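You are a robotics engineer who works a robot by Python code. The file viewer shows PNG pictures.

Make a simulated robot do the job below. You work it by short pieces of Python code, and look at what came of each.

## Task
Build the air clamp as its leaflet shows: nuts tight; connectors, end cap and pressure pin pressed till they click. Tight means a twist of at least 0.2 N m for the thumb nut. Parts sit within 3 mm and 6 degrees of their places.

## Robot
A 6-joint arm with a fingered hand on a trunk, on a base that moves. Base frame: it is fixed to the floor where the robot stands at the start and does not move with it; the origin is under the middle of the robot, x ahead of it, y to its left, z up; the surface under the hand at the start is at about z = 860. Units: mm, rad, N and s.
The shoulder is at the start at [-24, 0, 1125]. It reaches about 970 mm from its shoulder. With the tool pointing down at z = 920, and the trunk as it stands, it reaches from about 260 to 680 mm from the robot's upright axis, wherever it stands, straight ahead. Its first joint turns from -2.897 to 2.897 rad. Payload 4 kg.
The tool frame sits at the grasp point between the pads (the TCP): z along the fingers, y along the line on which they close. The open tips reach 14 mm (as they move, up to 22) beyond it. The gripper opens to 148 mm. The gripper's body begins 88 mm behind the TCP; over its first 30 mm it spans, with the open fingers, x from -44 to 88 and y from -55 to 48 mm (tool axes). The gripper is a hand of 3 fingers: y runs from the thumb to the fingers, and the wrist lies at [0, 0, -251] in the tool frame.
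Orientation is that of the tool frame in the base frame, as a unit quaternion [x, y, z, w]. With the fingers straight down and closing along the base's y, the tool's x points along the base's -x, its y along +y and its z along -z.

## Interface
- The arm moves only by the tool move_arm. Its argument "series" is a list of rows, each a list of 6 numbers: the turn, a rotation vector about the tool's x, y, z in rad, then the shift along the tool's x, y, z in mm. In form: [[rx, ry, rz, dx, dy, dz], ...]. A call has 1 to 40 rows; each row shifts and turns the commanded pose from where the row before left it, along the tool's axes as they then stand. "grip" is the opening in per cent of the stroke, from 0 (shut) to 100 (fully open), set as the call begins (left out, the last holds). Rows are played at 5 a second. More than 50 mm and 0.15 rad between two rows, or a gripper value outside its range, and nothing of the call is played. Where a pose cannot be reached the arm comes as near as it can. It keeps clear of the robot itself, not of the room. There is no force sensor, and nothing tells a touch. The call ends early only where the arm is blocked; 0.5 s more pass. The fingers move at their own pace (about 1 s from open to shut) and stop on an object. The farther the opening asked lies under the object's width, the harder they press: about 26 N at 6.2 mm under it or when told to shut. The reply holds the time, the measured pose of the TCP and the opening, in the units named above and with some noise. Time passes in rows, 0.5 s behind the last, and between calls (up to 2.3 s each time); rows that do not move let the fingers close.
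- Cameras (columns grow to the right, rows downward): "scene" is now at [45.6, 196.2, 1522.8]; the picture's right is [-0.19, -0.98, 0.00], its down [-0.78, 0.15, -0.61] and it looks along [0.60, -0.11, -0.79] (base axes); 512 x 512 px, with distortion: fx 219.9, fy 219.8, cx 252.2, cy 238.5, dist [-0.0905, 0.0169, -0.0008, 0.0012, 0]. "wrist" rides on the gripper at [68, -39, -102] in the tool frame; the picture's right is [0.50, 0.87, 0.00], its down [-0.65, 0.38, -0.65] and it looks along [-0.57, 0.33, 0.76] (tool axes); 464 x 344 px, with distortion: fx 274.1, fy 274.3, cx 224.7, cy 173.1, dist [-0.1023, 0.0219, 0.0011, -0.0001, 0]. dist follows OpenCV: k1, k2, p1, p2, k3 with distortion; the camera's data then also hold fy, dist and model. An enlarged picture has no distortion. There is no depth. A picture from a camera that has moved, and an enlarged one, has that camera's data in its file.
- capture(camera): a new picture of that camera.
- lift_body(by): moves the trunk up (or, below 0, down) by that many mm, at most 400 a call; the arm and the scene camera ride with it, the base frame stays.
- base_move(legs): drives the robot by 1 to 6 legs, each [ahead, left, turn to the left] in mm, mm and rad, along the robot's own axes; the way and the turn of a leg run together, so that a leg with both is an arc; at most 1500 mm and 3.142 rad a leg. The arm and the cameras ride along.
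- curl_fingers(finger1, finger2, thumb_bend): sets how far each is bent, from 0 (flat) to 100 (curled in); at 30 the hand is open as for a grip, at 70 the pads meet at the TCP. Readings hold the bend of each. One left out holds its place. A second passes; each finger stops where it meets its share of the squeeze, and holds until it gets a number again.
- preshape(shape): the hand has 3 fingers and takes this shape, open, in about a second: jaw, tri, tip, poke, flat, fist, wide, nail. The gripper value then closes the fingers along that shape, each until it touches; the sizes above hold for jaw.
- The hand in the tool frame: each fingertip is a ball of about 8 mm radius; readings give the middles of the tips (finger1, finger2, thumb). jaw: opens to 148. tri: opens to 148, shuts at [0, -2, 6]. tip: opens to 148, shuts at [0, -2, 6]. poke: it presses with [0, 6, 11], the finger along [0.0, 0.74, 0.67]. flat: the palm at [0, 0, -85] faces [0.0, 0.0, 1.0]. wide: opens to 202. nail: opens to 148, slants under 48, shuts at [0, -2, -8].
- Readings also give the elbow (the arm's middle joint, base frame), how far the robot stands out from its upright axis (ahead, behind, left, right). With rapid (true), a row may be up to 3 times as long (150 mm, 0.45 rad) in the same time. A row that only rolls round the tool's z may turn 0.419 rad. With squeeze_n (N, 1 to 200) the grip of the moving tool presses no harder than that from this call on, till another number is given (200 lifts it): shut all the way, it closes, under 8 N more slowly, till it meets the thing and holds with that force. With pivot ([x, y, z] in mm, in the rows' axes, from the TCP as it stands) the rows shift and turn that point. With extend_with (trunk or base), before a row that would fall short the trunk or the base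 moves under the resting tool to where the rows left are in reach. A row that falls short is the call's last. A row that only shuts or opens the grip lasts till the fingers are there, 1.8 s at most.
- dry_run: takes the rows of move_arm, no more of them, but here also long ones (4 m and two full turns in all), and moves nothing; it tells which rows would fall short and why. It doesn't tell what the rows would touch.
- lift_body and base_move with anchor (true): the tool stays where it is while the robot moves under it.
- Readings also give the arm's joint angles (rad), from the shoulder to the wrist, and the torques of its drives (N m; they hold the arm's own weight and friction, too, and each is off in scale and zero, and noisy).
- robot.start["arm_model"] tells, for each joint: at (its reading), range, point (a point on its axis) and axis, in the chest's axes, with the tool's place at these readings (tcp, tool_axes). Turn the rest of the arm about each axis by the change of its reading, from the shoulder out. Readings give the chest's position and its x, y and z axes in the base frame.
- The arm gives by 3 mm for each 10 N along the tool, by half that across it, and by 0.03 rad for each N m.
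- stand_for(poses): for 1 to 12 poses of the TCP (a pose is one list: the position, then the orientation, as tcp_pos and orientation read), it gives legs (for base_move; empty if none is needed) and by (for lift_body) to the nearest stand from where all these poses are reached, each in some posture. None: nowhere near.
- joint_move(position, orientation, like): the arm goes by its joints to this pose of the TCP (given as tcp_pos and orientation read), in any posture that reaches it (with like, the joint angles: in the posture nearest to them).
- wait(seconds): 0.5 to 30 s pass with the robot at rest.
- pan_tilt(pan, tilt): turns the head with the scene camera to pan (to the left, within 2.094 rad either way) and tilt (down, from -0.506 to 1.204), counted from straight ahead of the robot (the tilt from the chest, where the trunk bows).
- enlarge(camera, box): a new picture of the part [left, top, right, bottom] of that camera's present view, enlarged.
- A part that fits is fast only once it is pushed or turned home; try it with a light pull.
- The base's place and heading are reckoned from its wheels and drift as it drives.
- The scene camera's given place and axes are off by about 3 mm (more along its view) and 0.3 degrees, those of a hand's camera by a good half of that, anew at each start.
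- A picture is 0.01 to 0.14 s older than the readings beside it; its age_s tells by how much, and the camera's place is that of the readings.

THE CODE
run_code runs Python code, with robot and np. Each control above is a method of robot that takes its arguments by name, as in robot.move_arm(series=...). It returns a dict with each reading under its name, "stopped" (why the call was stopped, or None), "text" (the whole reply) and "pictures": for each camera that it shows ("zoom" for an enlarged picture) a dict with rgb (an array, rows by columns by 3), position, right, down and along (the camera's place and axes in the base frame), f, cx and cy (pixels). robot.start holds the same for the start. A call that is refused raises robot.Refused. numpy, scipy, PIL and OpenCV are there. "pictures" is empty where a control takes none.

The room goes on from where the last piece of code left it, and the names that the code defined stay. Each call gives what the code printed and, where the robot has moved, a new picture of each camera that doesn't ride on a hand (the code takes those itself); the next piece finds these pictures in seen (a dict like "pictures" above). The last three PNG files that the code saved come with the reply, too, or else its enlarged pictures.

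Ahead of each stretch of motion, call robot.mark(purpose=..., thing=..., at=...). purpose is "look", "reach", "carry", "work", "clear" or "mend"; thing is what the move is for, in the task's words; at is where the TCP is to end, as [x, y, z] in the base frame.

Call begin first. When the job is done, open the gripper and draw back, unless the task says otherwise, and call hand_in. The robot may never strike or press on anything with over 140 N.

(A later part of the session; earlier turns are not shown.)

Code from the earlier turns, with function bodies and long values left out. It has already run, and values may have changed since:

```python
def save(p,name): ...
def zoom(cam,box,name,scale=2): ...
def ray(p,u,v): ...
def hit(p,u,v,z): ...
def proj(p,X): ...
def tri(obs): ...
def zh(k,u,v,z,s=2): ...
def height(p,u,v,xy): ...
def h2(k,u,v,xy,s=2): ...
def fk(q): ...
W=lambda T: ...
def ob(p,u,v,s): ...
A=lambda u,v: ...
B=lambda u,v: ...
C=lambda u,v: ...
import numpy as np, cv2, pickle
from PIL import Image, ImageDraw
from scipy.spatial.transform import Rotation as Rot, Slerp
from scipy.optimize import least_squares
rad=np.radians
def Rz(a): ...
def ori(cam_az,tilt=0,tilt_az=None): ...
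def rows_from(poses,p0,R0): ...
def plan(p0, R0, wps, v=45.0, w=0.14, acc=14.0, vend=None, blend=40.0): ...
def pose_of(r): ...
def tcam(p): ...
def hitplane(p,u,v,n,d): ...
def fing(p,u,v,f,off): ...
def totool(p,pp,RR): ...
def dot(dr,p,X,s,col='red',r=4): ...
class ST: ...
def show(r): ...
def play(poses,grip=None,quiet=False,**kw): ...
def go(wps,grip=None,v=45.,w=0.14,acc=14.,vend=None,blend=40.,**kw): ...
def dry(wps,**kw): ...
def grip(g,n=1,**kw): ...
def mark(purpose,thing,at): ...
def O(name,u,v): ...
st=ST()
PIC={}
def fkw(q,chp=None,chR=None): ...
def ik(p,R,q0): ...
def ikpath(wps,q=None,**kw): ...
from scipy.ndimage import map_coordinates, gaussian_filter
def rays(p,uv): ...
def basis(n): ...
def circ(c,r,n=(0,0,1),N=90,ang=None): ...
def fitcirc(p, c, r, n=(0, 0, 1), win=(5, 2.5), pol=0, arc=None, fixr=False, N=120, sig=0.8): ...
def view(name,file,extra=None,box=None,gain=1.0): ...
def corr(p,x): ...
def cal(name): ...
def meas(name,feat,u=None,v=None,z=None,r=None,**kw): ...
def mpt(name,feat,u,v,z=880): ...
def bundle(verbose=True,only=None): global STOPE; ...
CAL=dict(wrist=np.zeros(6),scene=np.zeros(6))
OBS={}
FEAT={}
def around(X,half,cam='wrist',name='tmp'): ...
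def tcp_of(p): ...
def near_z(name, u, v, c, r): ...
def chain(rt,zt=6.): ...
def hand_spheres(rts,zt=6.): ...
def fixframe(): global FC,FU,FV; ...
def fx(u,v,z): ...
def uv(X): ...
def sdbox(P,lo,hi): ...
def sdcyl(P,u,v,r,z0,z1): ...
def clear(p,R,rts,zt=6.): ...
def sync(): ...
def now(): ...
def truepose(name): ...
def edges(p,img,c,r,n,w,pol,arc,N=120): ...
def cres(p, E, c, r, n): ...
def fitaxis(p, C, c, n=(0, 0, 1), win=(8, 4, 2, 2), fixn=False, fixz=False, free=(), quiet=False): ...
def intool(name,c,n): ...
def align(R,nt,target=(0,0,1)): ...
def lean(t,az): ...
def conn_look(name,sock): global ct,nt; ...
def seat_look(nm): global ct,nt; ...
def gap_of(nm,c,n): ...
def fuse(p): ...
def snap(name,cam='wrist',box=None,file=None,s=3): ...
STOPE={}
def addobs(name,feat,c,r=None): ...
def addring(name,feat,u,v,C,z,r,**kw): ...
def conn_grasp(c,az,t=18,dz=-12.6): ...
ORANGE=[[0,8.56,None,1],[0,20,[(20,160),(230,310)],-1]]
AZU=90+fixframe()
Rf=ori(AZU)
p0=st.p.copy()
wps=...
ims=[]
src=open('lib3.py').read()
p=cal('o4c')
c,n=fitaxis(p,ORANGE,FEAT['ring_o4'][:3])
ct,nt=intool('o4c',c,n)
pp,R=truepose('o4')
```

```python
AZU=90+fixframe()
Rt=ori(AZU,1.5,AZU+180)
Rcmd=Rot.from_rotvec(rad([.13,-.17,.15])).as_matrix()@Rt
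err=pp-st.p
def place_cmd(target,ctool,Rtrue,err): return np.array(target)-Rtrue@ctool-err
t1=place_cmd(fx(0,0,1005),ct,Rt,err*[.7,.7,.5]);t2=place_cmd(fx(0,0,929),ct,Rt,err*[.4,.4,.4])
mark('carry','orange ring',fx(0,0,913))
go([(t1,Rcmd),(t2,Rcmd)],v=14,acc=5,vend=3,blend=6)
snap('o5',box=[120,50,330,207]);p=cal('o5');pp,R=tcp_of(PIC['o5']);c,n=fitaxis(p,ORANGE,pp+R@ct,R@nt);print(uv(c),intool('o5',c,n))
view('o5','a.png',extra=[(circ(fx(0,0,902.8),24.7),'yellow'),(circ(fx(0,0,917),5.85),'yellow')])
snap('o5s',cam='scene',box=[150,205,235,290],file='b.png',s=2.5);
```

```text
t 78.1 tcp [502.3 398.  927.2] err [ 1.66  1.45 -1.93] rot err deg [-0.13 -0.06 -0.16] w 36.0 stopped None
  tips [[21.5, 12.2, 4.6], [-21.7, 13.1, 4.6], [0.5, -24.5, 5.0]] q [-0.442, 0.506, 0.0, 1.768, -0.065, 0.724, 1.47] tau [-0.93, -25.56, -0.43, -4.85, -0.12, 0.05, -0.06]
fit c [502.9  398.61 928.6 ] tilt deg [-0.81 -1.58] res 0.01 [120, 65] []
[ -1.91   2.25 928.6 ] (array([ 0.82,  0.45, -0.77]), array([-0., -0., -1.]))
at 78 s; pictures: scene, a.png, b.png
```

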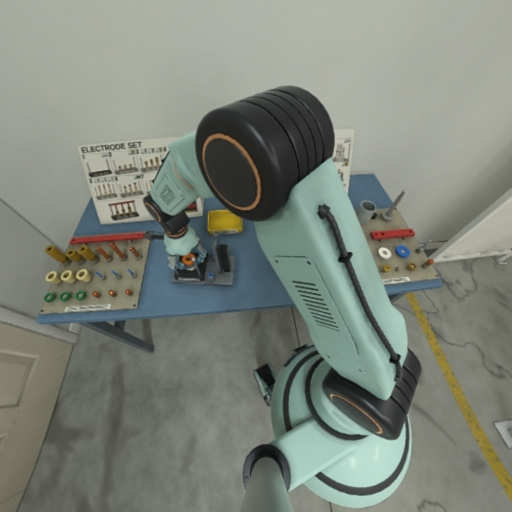

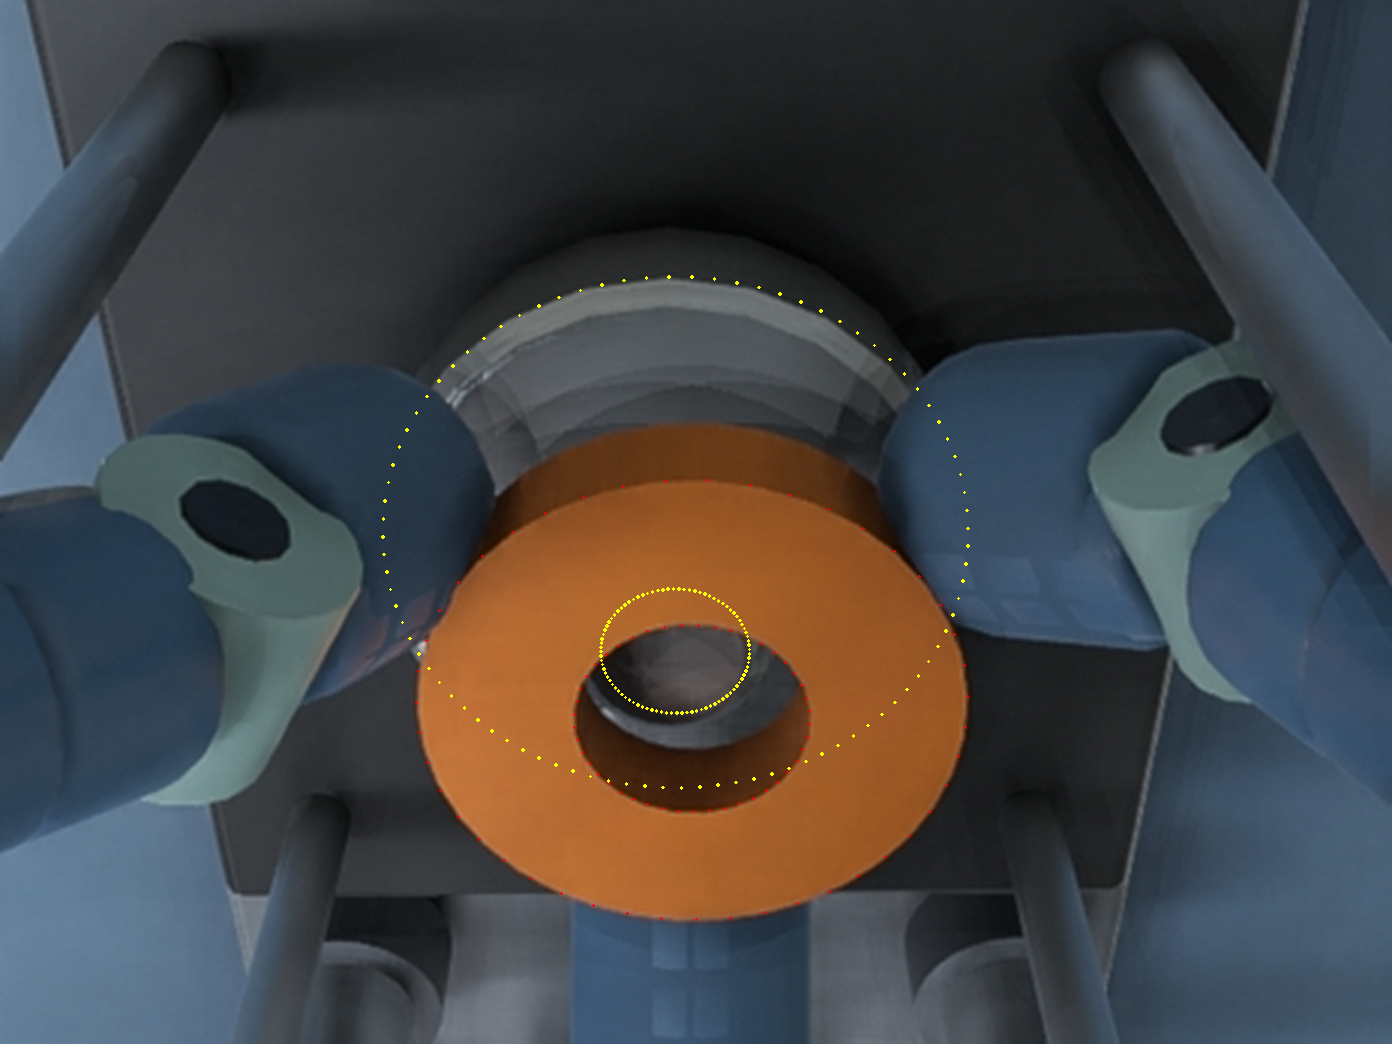

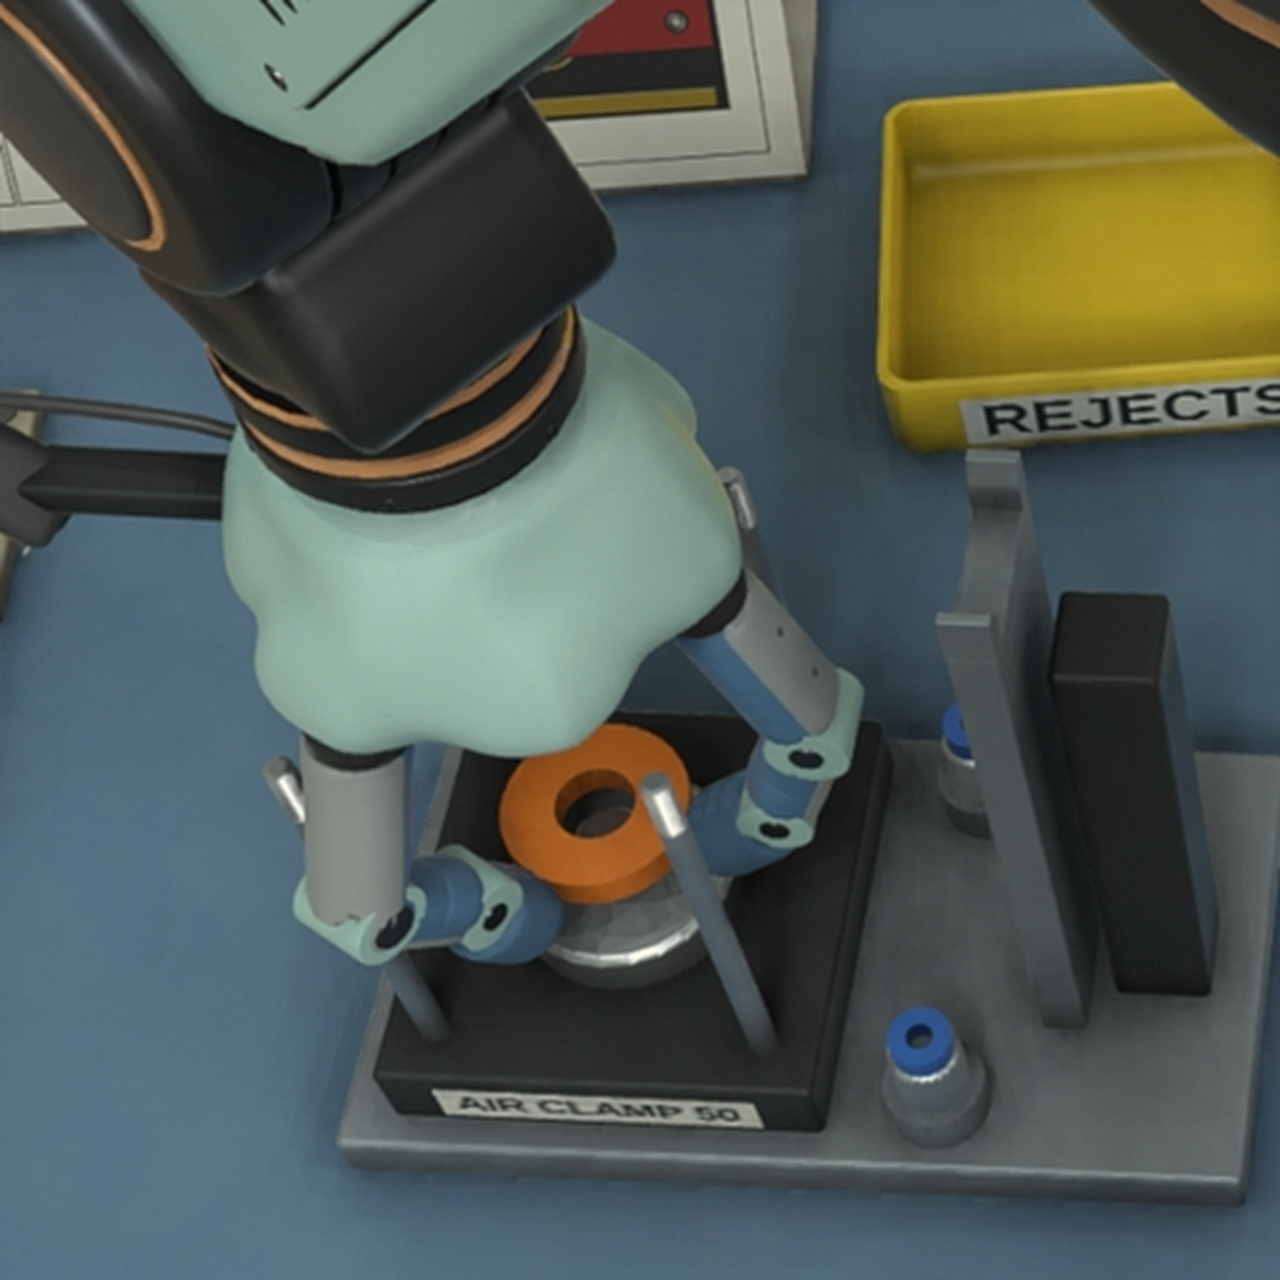

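```python
lib5=r'''
def sil(p,xy,r,z0,z1,side,N=24):
    d=np.array(xy[:2])-p['position'][:2];L=np.linalg.norm(d);d=d/L;t=np.array([-d[1],d[0]]);s=r/L
    q=np.array(xy[:2])+r*(side*t*np.sqrt(1-s*s)-d*s);return np.c_[np.tile(q,(N,1)),np.linspace(z0,z1,N)]
def curves(p,M):
    out=[]
    for m in M:
        if m[0]=='rod': out+=[sil(p,m[1],m[2],m[3],m[4],s) for s in (m[5] if len(m)>5 else (1,-1))]
        elif m[0]=='arc': out.append(circ(m[1],m[2],ang=rad(np.linspace(m[3],m[4],m[5] if len(m)>5 else 40))))
        elif m[0]=='line': out.append(np.linspace(m[1],m[2],m[3] if len(m)>3 else 30))
    return out
def register(name,M,win=(8,5,3,2),store=True,others=()):
    # M in base coordinates; refines this stop's camera pose
    k=(PIC[name]['cam'],PIC[name]['stop']);x=STOPE.get(k,np.zeros(6)).copy();sg=np.r_[[1.2]*3,[.0015]*3]
    sets=[(name,M)]+list(others);imgs={n:gaussian_filter(PIC[n]['rgb'].astype(float),(.8,.8,0)) for n,_ in sets}
    for w in win:
        data=[]
        for n,Mm in sets:
            p0=corr(PIC[n],CAL[PIC[n]['cam']]);p=corr(p0,x);img=imgs[n];L=[]
            for X in curves(p,Mm):
                q=proj(p,X);t=np.gradient(q,axis=0);nn=np.c_[t[:,1],-t[:,0]];nn/=np.linalg.norm(nn,axis=1)[:,None]
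                ok=(q[:,0]>w+1)&(q[:,1]>w+1)&(q[:,0]<img.shape[1]-w-2)&(q[:,1]<img.shape[0]-w-2)&((X-p['position'])@p['along']>15)
                s=np.arange(-w-.25,w+.26,.25);S=q[:,None]+s[None,:,None]*nn[:,None];S=np.where(ok[:,None,None],S,0)
                V=np.stack([map_coordinates(img[...,j],[S[...,1],S[...,0]],order=1,mode='nearest') for j in range(3)],-1)
                g=gaussian_filter(np.linalg.norm(V[:,2:]-V[:,:-2],axis=-1),(0,1.5));i=g.argmax(1);ok&=(i>0)&(i<g.shape[1]-1)&(g.max(1)>1.5)
                L.append((ok,q+s[1:-1][i][:,None]*nn,nn))
            data.append((p0,Mm,L))
        def f(y):
            o=[]
            for p0,Mm,L in data:
                p=corr(p0,y)
                for X,(ok,E,nn) in zip(curves(p,Mm),L):o.append(((proj(p,X)-E)*nn).sum(1)[ok])
            return np.r_[np.concatenate(o),y/sg*.6]
        sol=least_squares(f,x,x_scale=sg,loss='cauchy',f_scale=max(.5,w/4));x=sol.x
    if store:STOPE[k]=x
    for (n,Mm) in sets:
        p=corr(corr(PIC[n],CAL[PIC[n]['cam']]),x);PIC[n].setdefault('marks',[]).extend([(None,np.repeat(proj(p,X),2,0)) for X in curves(p,Mm)])
    print('reg',x*[1,1,1,1e3,1e3,1e3],'res %.2f'%np.median(abs(sol.fun)),len(sol.fun))
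RODS=dict(FL=(-36,-36),FR=(36,-36),BL=(-36,36),BR=(36,36))
def rod(k,z0,z1,*a): return ('rod',fx(*RODS[k],0),2.97,z0,z1,*a)
'''
open('lib5.py','w').write(lib5);exec(lib5)
FU_AZ=AZU-180
PIC['o5']['marks'].clear()
register('o5',[rod('FL',897,950),rod('BL',897,950),rod('FR',897,945),rod('BR',897,945),('arc',fx(0,0,902.8),24.6,AZU-50,AZU+50),('arc',fx(0,0,893.1),24.6,AZU-40,AZU+40)])
p=cal('o5');pp,R=truepose('o5');c,n=fitaxis(p,ORANGE,pp+R@ct,R@nt);print(uv(c),'bottom',uv(c-8*n),pp-st.p);view('o5','a.png',gain=1.4)
```

```text
reg [-0.26 -0.18  1.02 -0.65 -2.08  0.05] res 0.26 213
fit c [502.31 398.1  927.73] tilt deg [-0.72 -1.54] res 0.01 [120, 65] []
[ -1.33   1.72 927.73] bottom [ -1.56   1.8  919.73] [ 0.83  1.18 -2.17]
at 78 s; pictures: a.png
```

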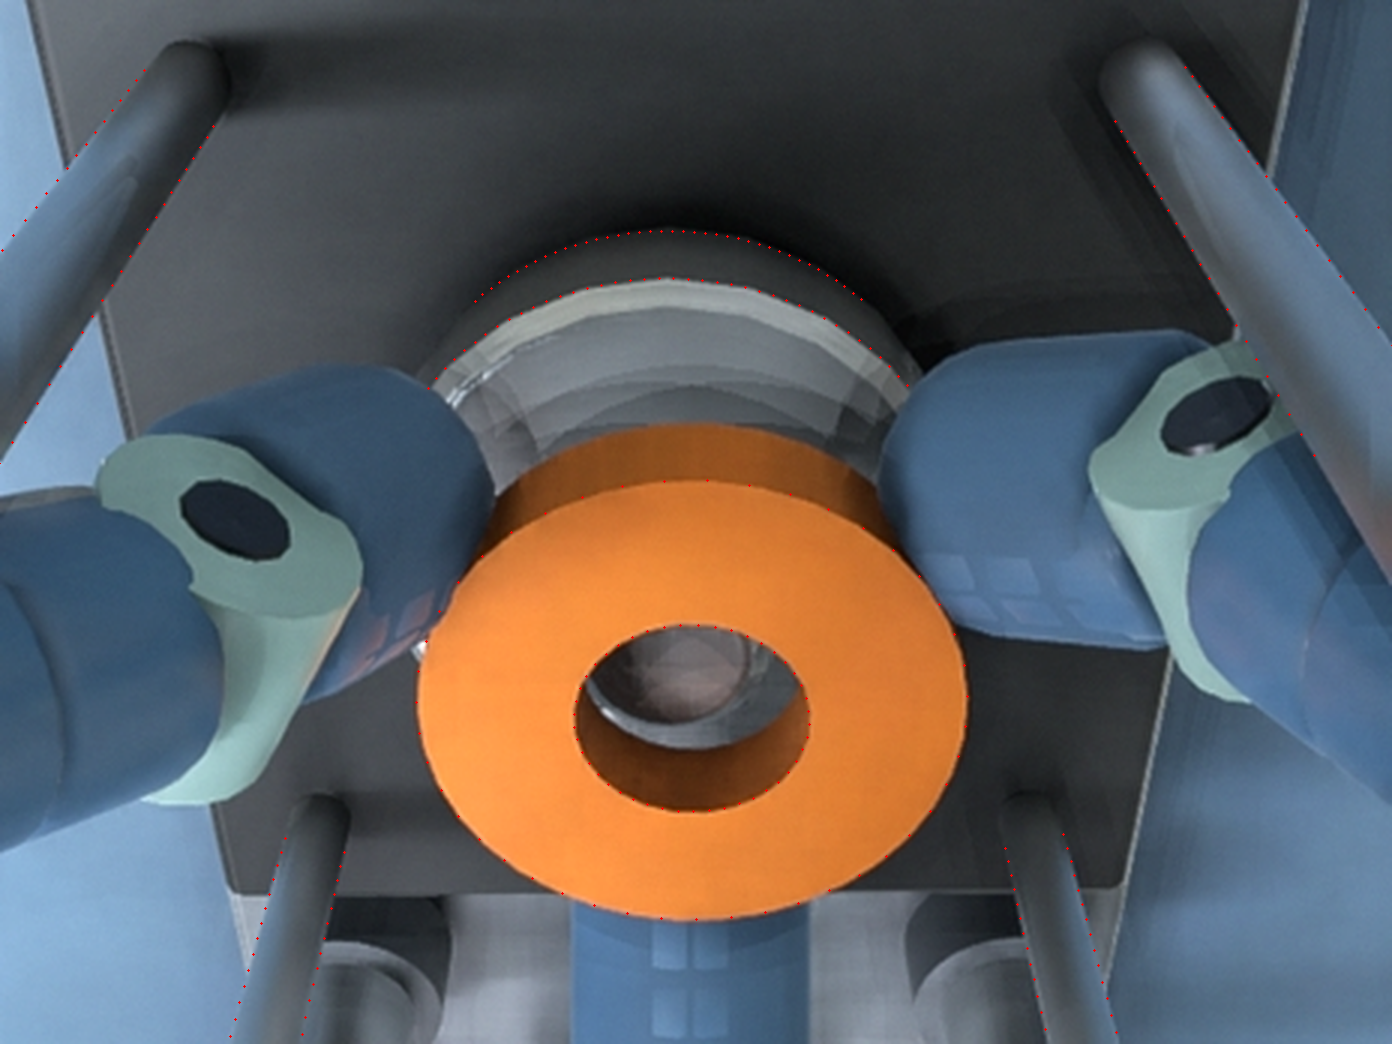

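```python
p0=st.p.copy();d=1.5*FU-1.75*FV
play([(p0+d*a+[0,0,z],st.R) for a,z in ((.6,0),(1,-.6),(1,-2),(1,-4.5),(1,-7),(1,-9.5))])
FIXM=lambda:[rod('FL',897,940),rod('BL',897,940),rod('FR',897,940),rod('BR',897,940),('arc',fx(0,0,902.8),24.6,AZU-35,AZU+35),('arc',fx(0,0,893.1),24.6,AZU-35,AZU+35)]
snap('o6',box=[120,50,330,207]);register('o6',FIXM())
p=cal('o6');pp,R=truepose('o6');c,n=fitaxis(p,ORANGE,pp+R@ct,R@nt);print(uv(c),'bottom',uv(c-8*n),pp-st.p);view('o6','a.png',gain=1.4)
```

```text
t 79.6 tcp [498.5 396.  921.1] err [-0.22  0.73  1.47] rot err deg [-0.13 -0.06 -0.16] w 35.7 stopped None
  tips [[21.5, 12.2, 4.6], [-21.7, 13.1, 4.6], [0.5, -24.5, 5.0]] q [-0.44, 0.515, 0.0, 1.784, -0.066, 0.7, 1.471] tau [-0.79, -22.91, -0.72, -3.2, -0.2, 0.59, -0.08]
reg [ 0.28 -1.11  1.08 -1.92 -0.62  1.18] res 0.32 207
fit c [500.4  396.32 920.15] tilt deg [-0.66 -1.76] res 0.01 [103, 66] []
[  0.66   0.04 920.15] bottom [  0.41   0.1  912.15] [ 0.81  0.68 -0.42]
at 80 s; pictures: scene, a.png
```

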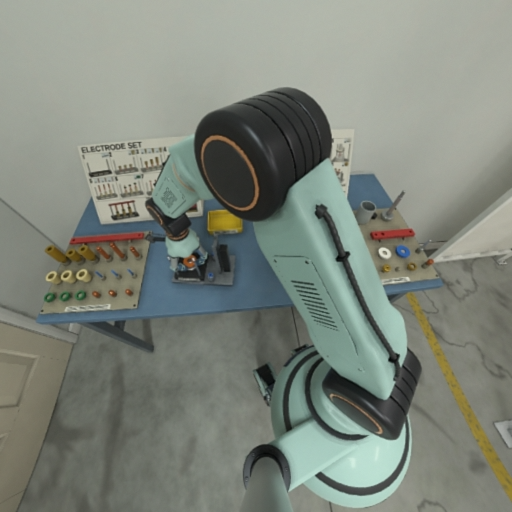

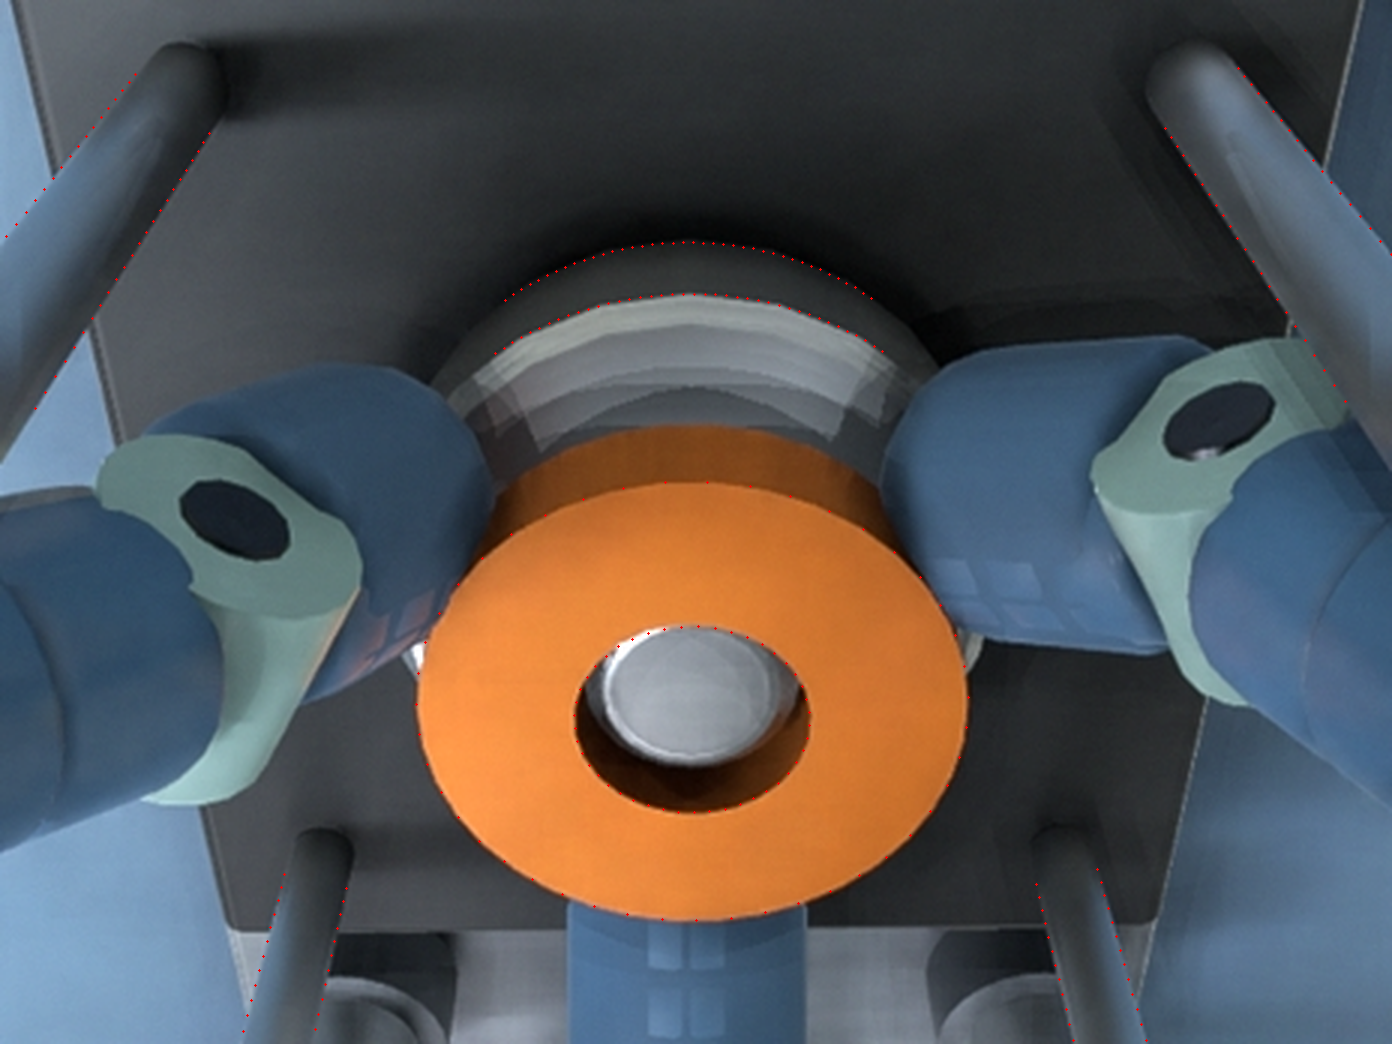

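```python
mark('clear','orange ring',st.p+[0,0,125])
play([(st.p+[0,0,1.5],st.R),(st.p+[0,0,2],st.R)],grip=35)
snap('o7',box=[120,50,330,207]);register('o7',FIXM())
p=cal('o7');c,n=fitaxis(p,ORANGE,fx(0,0,913.3),win=(12,8,4,2));print(uv(c));view('o7','a.png',gain=1.4)
p=cal('t1b');print(fitaxis(p,[[0,29.5,(350,190),1]],[574,-111.8,880.9],fixn=True,fixz=True,free=[(0,1)],win=(10,6,4,2)))
p=cal('ztray');print(fitaxis(p,[[0,29.5,(200,20),1]],[574,-111.8,880.9],fixn=True,fixz=True,free=[(0,1)],win=(10,6,4,2)))
```

```text
t 80.4 tcp [499.6 395.3 921.5] err [ 0.88  0.03 -0.13] rot err deg [-0.13 -0.06 -0.22] w 49.3 stopped None
  tips [[28.0, 15.7, 5.9], [-26.7, 16.1, 6.3], [-0.4, -31.6, 6.0]] q [-0.44, 0.513, 0.0, 1.785, -0.065, 0.702, 1.47] tau [-1.26, -24.39, -0.38, -4.82, -0.06, 0.19, -0.12]
reg [-0.84 -0.83  1.84 -3.9  -1.37  0.09] res 0.29 208
fit c [500.66 397.72 912.62] tilt deg [-0.08 -0.12] res 0.21 [73, 68] []
[ -0.75   0.13 912.62]
fit c [ 573.19 -110.81  880.9 ] tilt deg [0. 0.] res 0.01 [56] [np.float64(29.77)]
(array([ 573.19, -110.81,  880.9 ]), array([0., 0., 1.]))
fit c [ 573.33 -110.85  880.9 ] tilt deg [0. 0.] res 0.00 [60] [np.float64(29.75)]
(array([ 573.33, -110.85,  880.9 ]), array([0., 0., 1.]))
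at 80 s; pictures: scene, a.png
```

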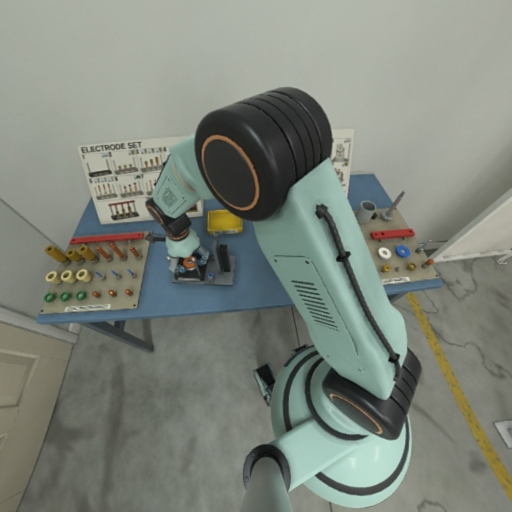

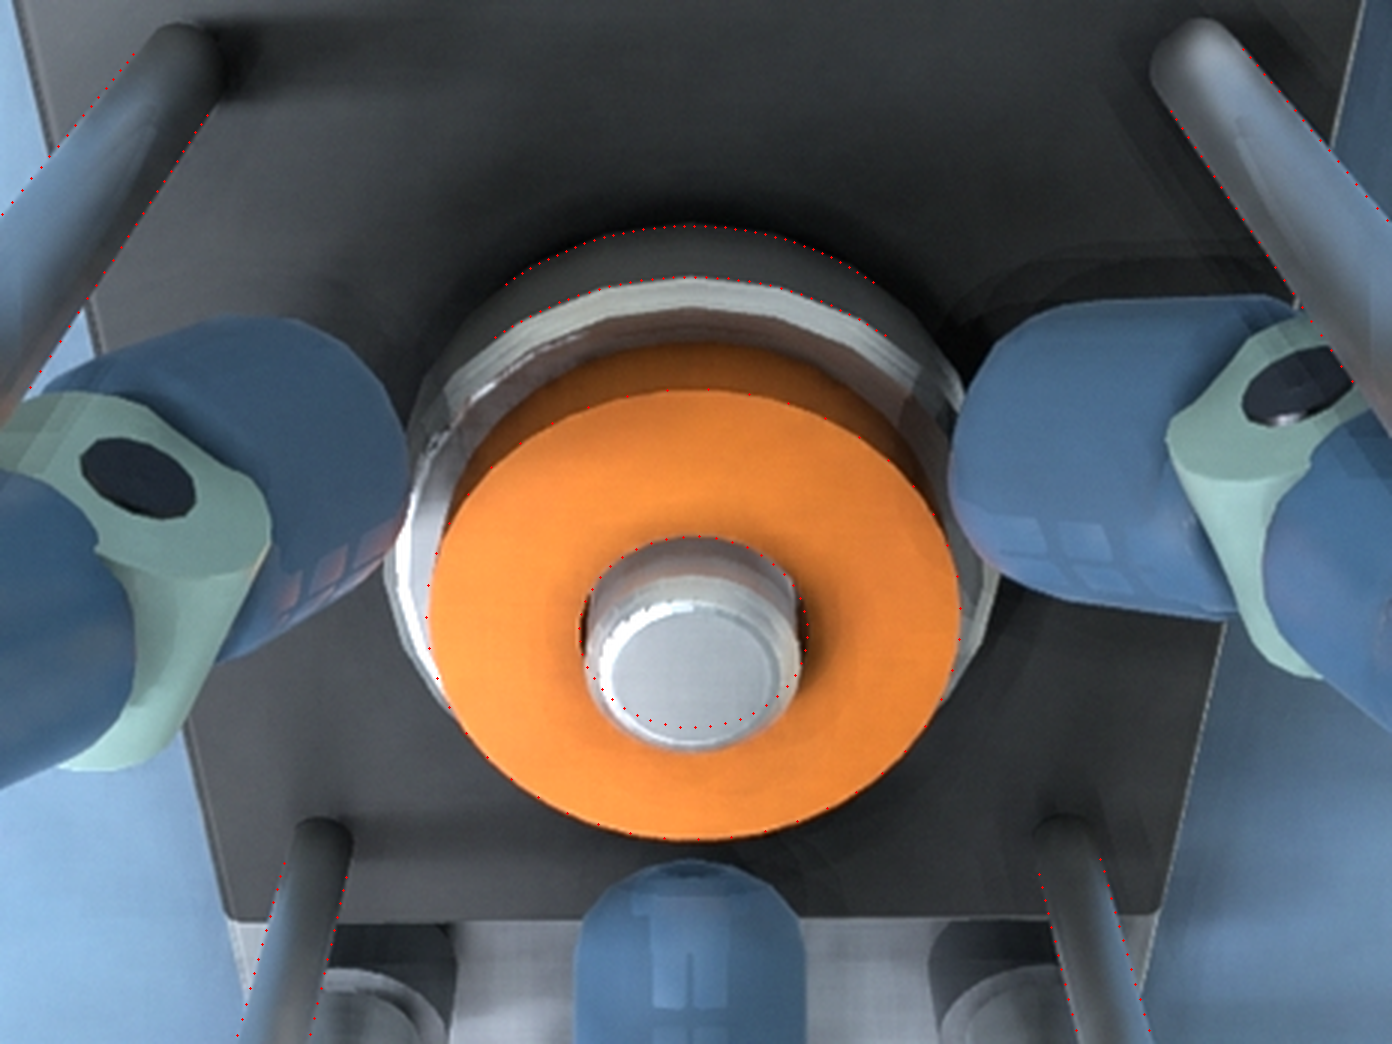

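```python
FEAT['oring']=np.array([573.25,-110.83,880.9,29.76])
p0=st.p.copy();R=st.R
g=np.array([573.25,-110.83,884.9]);Rg=ori(120)
mark('clear','orange ring',p0+[0,0,135])
wps=[(p0+[0,0,100],R),(p0+[10,-10,150],R),([560,200,1085],ori(95)),([570,-30,1060],ori(115)),(g+[0,0,85],Rg),(g+[0,0,30],Rg)]
print(min([clear(p,R,32)[0] for p,R in plan(st.p,st.R,wps)[3:]],key=lambda k:k[1][0]))
go(wps[:2],quiet=True,vend=25,acc=10,blend=15)
mark('reach','O-ring',g)
go(wps[2:],grip=50,vend=6,acc=20)
snap('r1',file='a.png');snap('r1a',box=around(g-[0,0,6],85),file='b.png');
```

```text
('post', (29.5, 'f'))
t 86.1 tcp [ 573.9 -111.   913.7] err [ 0.65 -0.17 -1.2 ] rot err deg [-0.    0.16 -0.  ] w 74.0 stopped None
  tips [[38.7, 21.7, 5.8], [-38.4, 23.5, 5.6], [0.4, -44.7, 5.2]] q [0.668, 0.456, 0.0, 1.958, 0.138, 0.628, -0.436] tau [0.76, -23.55, -0.6, -4.12, -0.08, 0.14, -0.16]
at 86 s; pictures: scene, a.png, b.png
```

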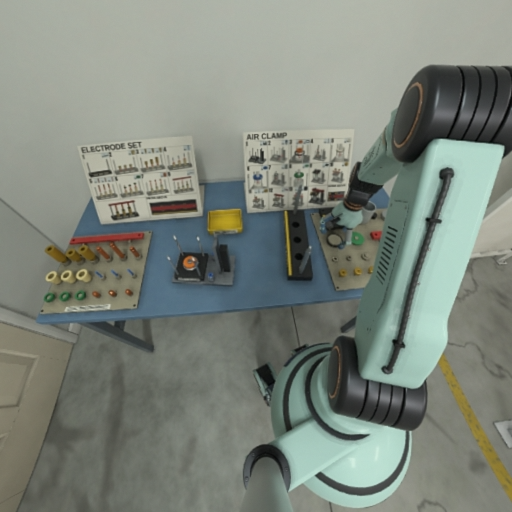

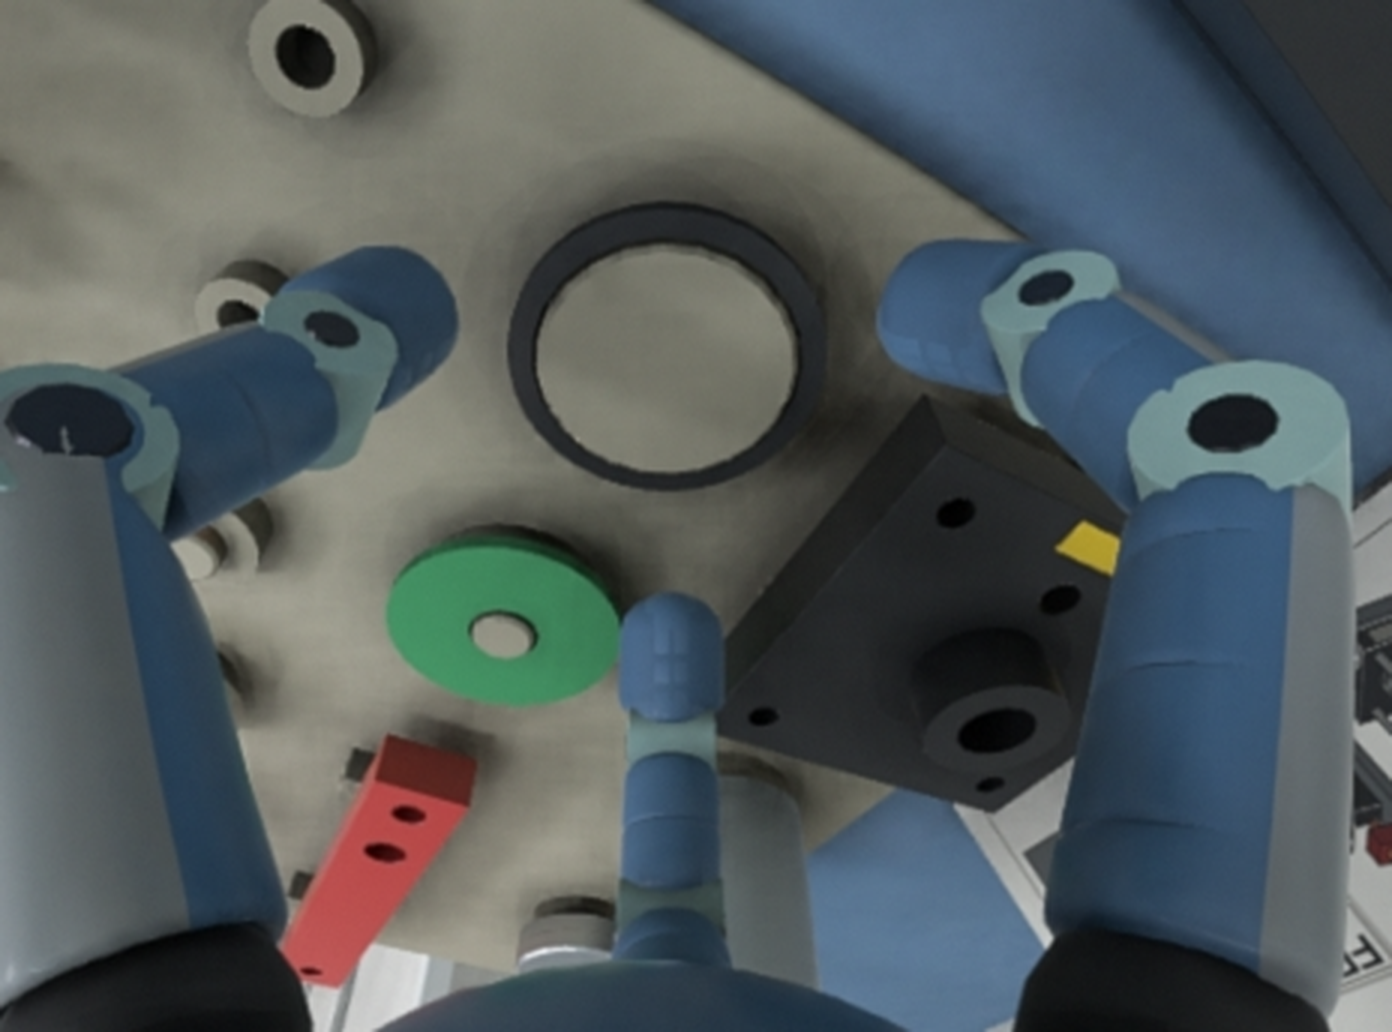

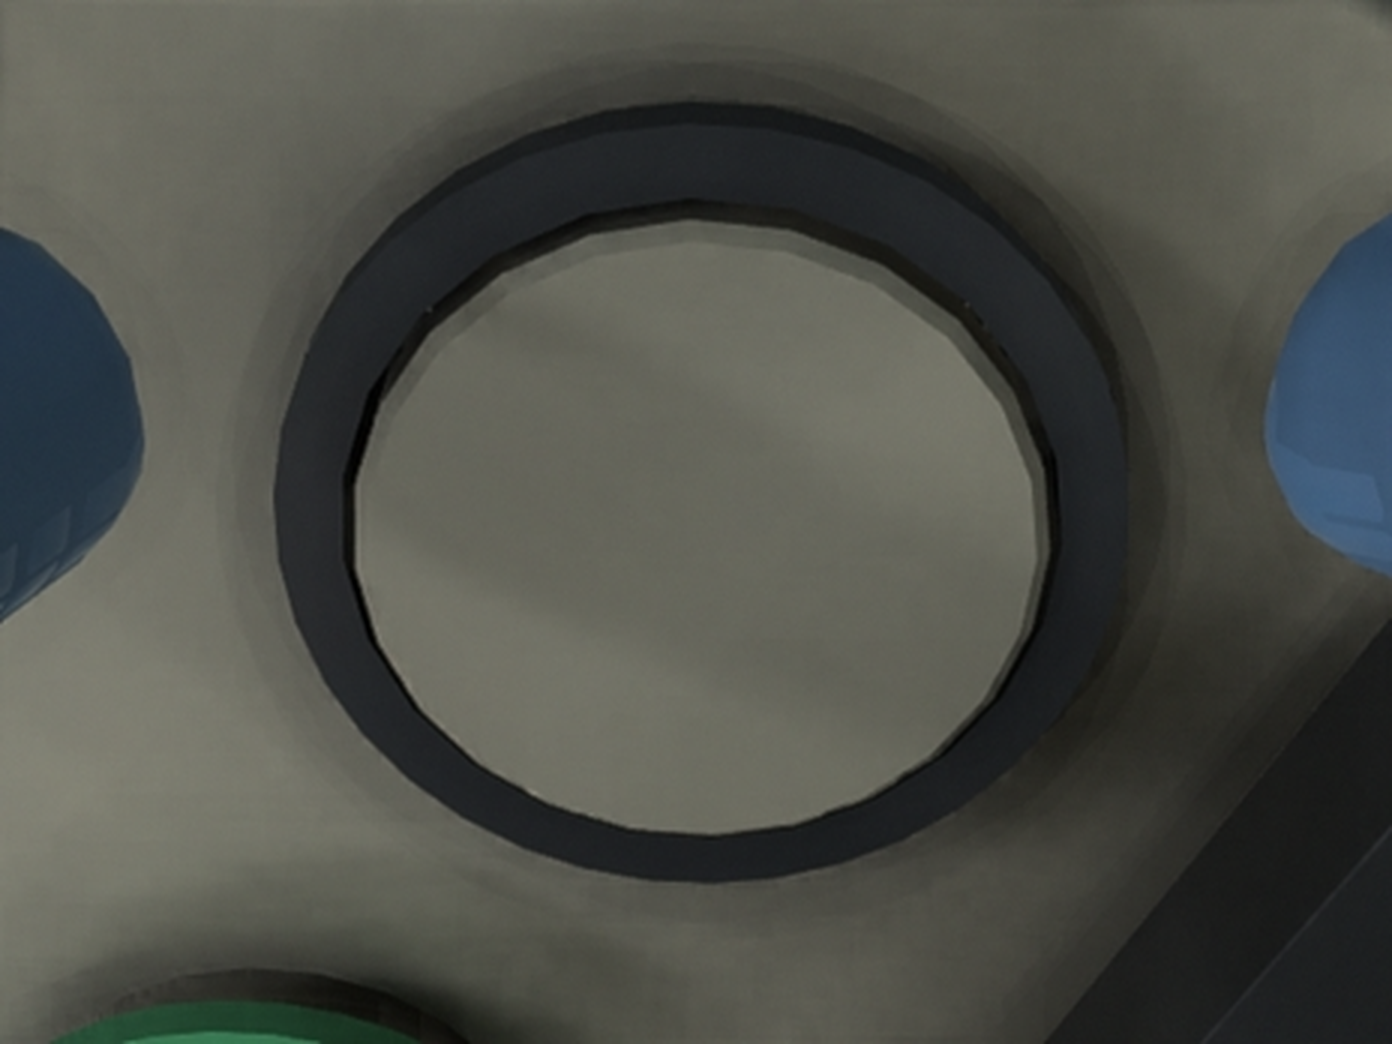

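```python
meas('r1a','oring',None,None,pol=1,arc=(350,190),win=(8,4,2))
meas('t1b','oring',pol=1,arc=(350,190),win=(4,2));meas('ztray','oring',pol=1,arc=(200,20),win=(4,2))
snap('r1b',box=[225,125,425,275])
meas('r1b','hFL',pol=1,win=(6,3,2));meas('r1b','hpin',pol=1,win=(8,4,2));meas('r1b','hFR',pol=1,win=(6,3,2))
X=hit(cal('r1'),*O('r1',997,731)[1:],912);q=(proj(cal('r1b'),X)+.5)*3;meas('r1b','hmid',*q,912,8.6,pol=1,win=(6,3,2));meas('ztray','hmid',382,375,912,8.6,pol=1,win=(3,2))
X=hit(cal('r1'),*O('r1',989,785)[1:],897);q=(proj(cal('r1b'),X)+.5)*3;meas('r1b','hBR',*q,897,3.7,pol=1,win=(3,2));meas('ztray','hBR',442,306,897,3.7,pol=1,win=(2,1.5))
snap('r1c',box=[80,160,240,280]);meas('r1c','green_o',*((proj(cal('r1c'),FEAT['green_h'][:3])+.5)*3),881,29,arc=(40,200),win=(6,3,2));meas('s2tray','green_o',arc=(250,70),win=(3,2));meas('t1b','green_o',arc=(0,180),win=(3,2))
bundle(only=['oring','hFL','hFR','hBR','hpin','hmid','green_o','green_h'])
o=FEAT['oring'];p=cal('r1a');PIC['r1a']['marks'].clear()
c,n=fitaxis(p,[[0,o[3],(350,190),1],[0,25,(200,340),-1],[-4,o[3],(235,305),1],[0,o[3],(235,305),-1]],o[:3],fixn=True,free=[(1,1),(2,0)],win=(4,2));view('r1a','a.png',gain=1.8)
print('pedestal r',np.linalg.norm((hit(cal('t2c'),*O('t2c',600,181)[1:],866.9)-o[:3])[:2]))
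view('r1b','b.png',gain=2)
```

```text
r1a oring [ 573.58 -110.84  880.9 ] r 29.83 res 0.01 n 51
t1b oring [ 573.19 -110.85  880.9 ] r 29.73 res 0.01 n 56
ztray oring [ 573.38 -110.89  880.9 ] r 29.74 res 0.01 n 60
r1b hFL [ 632.11 -102.25  897.62] r 3.75 res 0.23 n 120
r1b hpin [ 667.76 -108.76  898.21] r 4.38 res 0.01 n 120
r1b hFR [ 636.61 -174.36  897.19] r 3.70 res 0.25 n 120
r1b hmid [ 672.3 -137.5  912. ] r 8.66 res 0.00 n 120
ztray hmid [ 671.46 -137.18  912.  ] r 8.50 res 0.06 n 120
r1b hBR [ 708.87 -170.4   897.  ] r 3.71 res 0.28 n 120
ztray hBR [ 708.4  -170.33  897.  ] r 3.58 res 0.04 n 120
r1c green_o [ 575.56 -195.87  881.  ] r 29.01 res 0.14 n 52
s2tray green_o [ 575.35 -195.86  881.  ] r 28.98 res 0.01 n 60
t1b green_o [ 575.2  -195.78  881.  ] r 28.91 res 0.01 n 60
wrist [ 0.81  0.02 -0.17  2.1   1.01  3.71] sd [0.29 0.88 0.71 1.28 1.39 1.22]
scene [ 0.08 -5.97 -2.34  4.15 -0.84 -4.59] cost 33.2 255
  green_h [ 575.3  -195.91  881.27    8.76] sd [0.55 0.69 1.36]
  hFL [ 631.87 -102.31  897.5     3.73] sd [0.6  0.46 1.23]
  hFR [ 636.26 -174.29  897.19    3.68] sd [0.63 0.73 1.24]
  hpin [ 668.54 -109.34  897.18    4.42] sd [0.87 0.61 1.34]
  oring [ 573.16 -110.63  881.28   29.72] sd [0.41 0.46 1.22]
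  hmid [ 670.52 -136.48  913.06    8.56] sd [1.04 0.81 1.35]
  hBR [ 708.22 -170.15  897.17    3.67] sd [1.1  0.92 1.35]
  green_o [ 575.2  -195.59  881.19   28.94] sd [0.42 0.63 1.18]
   big zfix spig [ 0.45 -0.65] 0.0
   big zwfix BL [0.03 0.48] 0.0
fit c [ 573.2  -110.69  881.22] tilt deg [0. 0.] res 0.02 [51, 6, 21, 21] [np.float64(24.42), np.float64(-3.98)]
pedestal r 26.1731788126042
at 86 s; pictures: a.png, b.png
```

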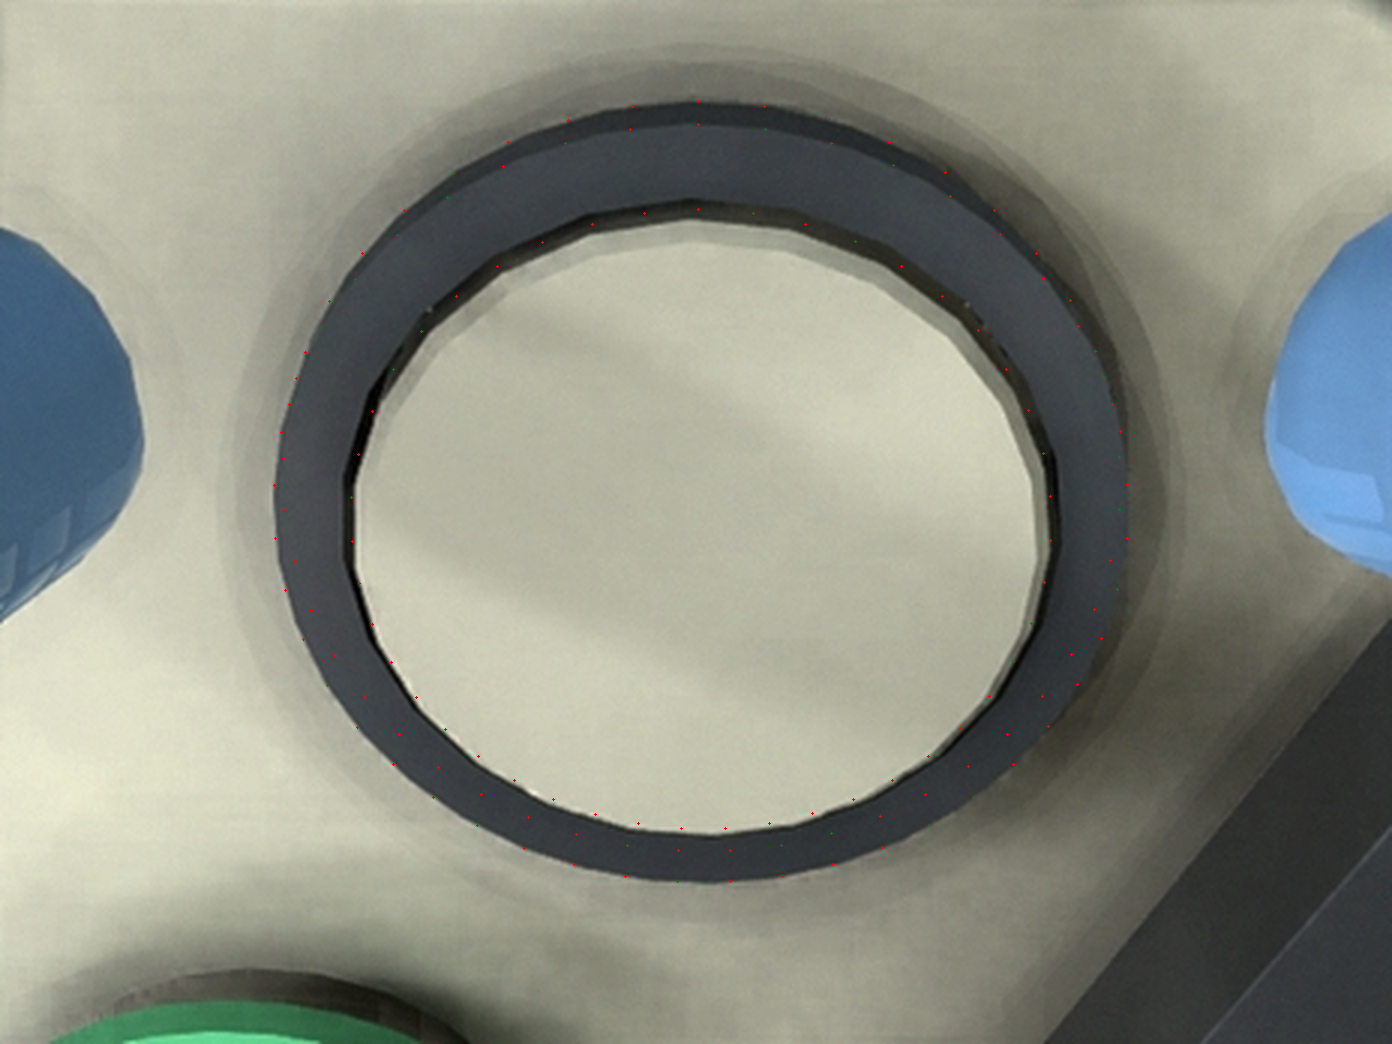

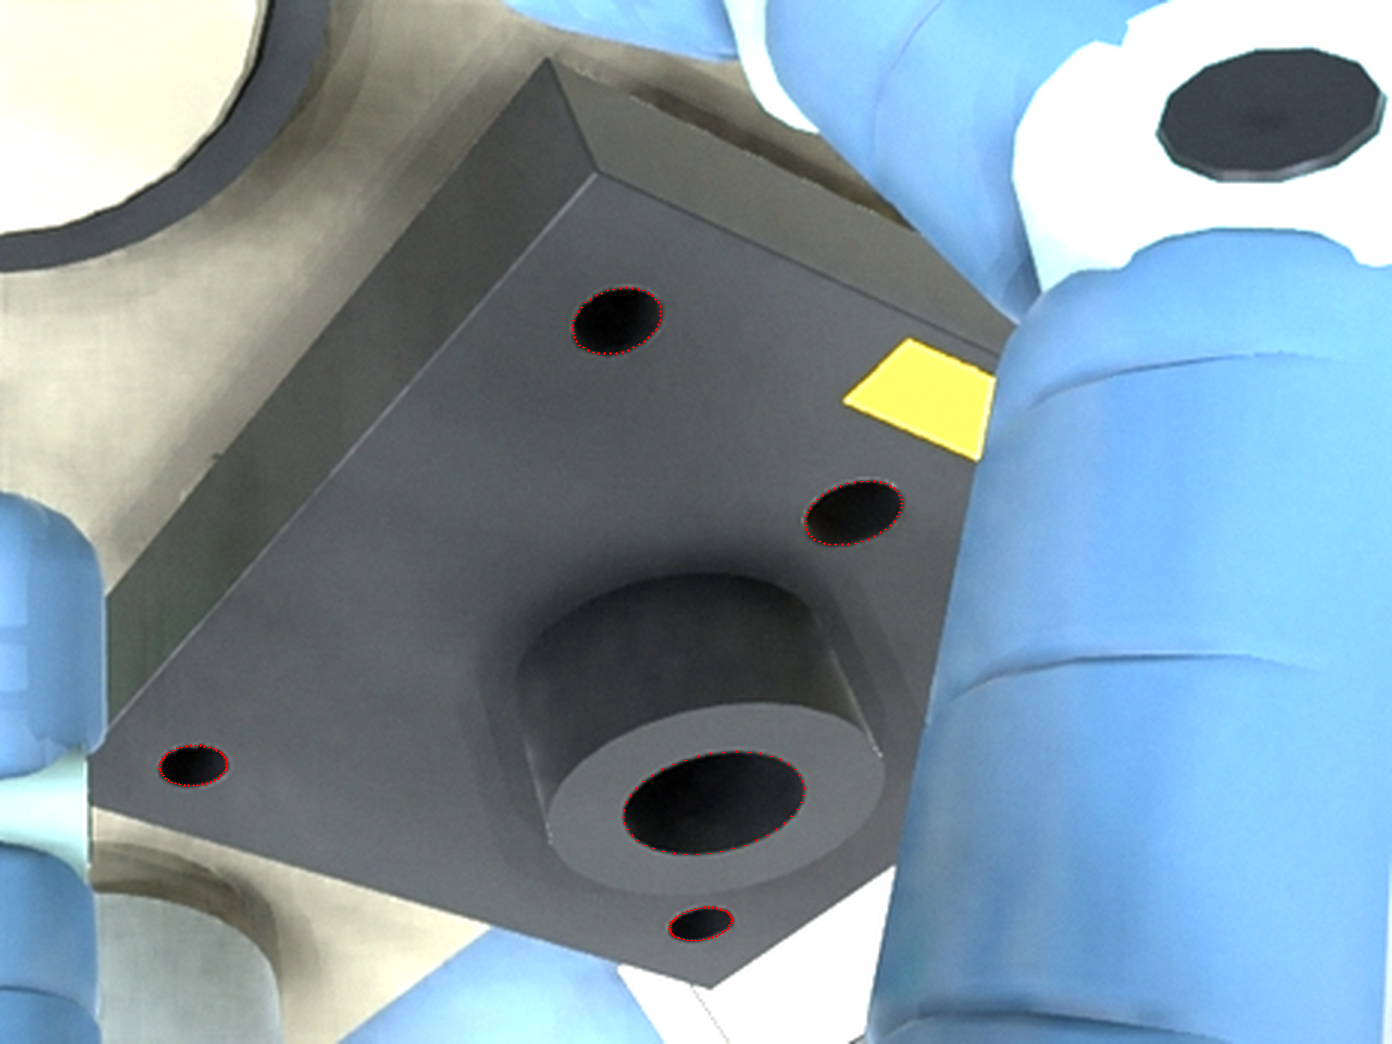

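```python
pp,R=truepose('r1');print(pp-st.p)
g=np.r_[o[:2],o[2]-2+6.2]-0.7*(pp-st.p)
mark('reach','O-ring',g)
go([(g,Rg)],v=12,acc=5,vend=2.5)
ORING=[[0,29.72,[(15,65),(115,165)],1],[-4,29.72,(245,295),1],[0,29.72,(245,295),-1]]
snap('r2',box=[110,60,340,232]);p=cal('r2');c,n=fitaxis(p,ORING,o[:3],fixn=True,win=(10,6,3,2));ct,nt=intool('r2',c,n);print(ct);view('r2','a.png',gain=1.8)
```

```text
[ 0.47  0.03 -1.43]
t 87.4 tcp [ 572.9 -110.2  883.3] err [ 0.08  0.45 -3.18] rot err deg [-0.    0.16 -0.  ] w 74.0 stopped None
  tips [[38.7, 21.7, 5.8], [-38.4, 23.5, 5.6], [0.4, -44.7, 5.2]] q [0.663, 0.515, 0.0, 1.967, 0.152, 0.562, -0.447] tau [0.89, -23.18, -0.43, -4.63, 0.02, 0.12, -0.19]
fit c [ 573.2  -110.31  881.1 ] tilt deg [0. 0.] res 0.04 [28, 12, 13] []
[-0.26  0.09  2.95]
at 87 s; pictures: scene, a.png
```

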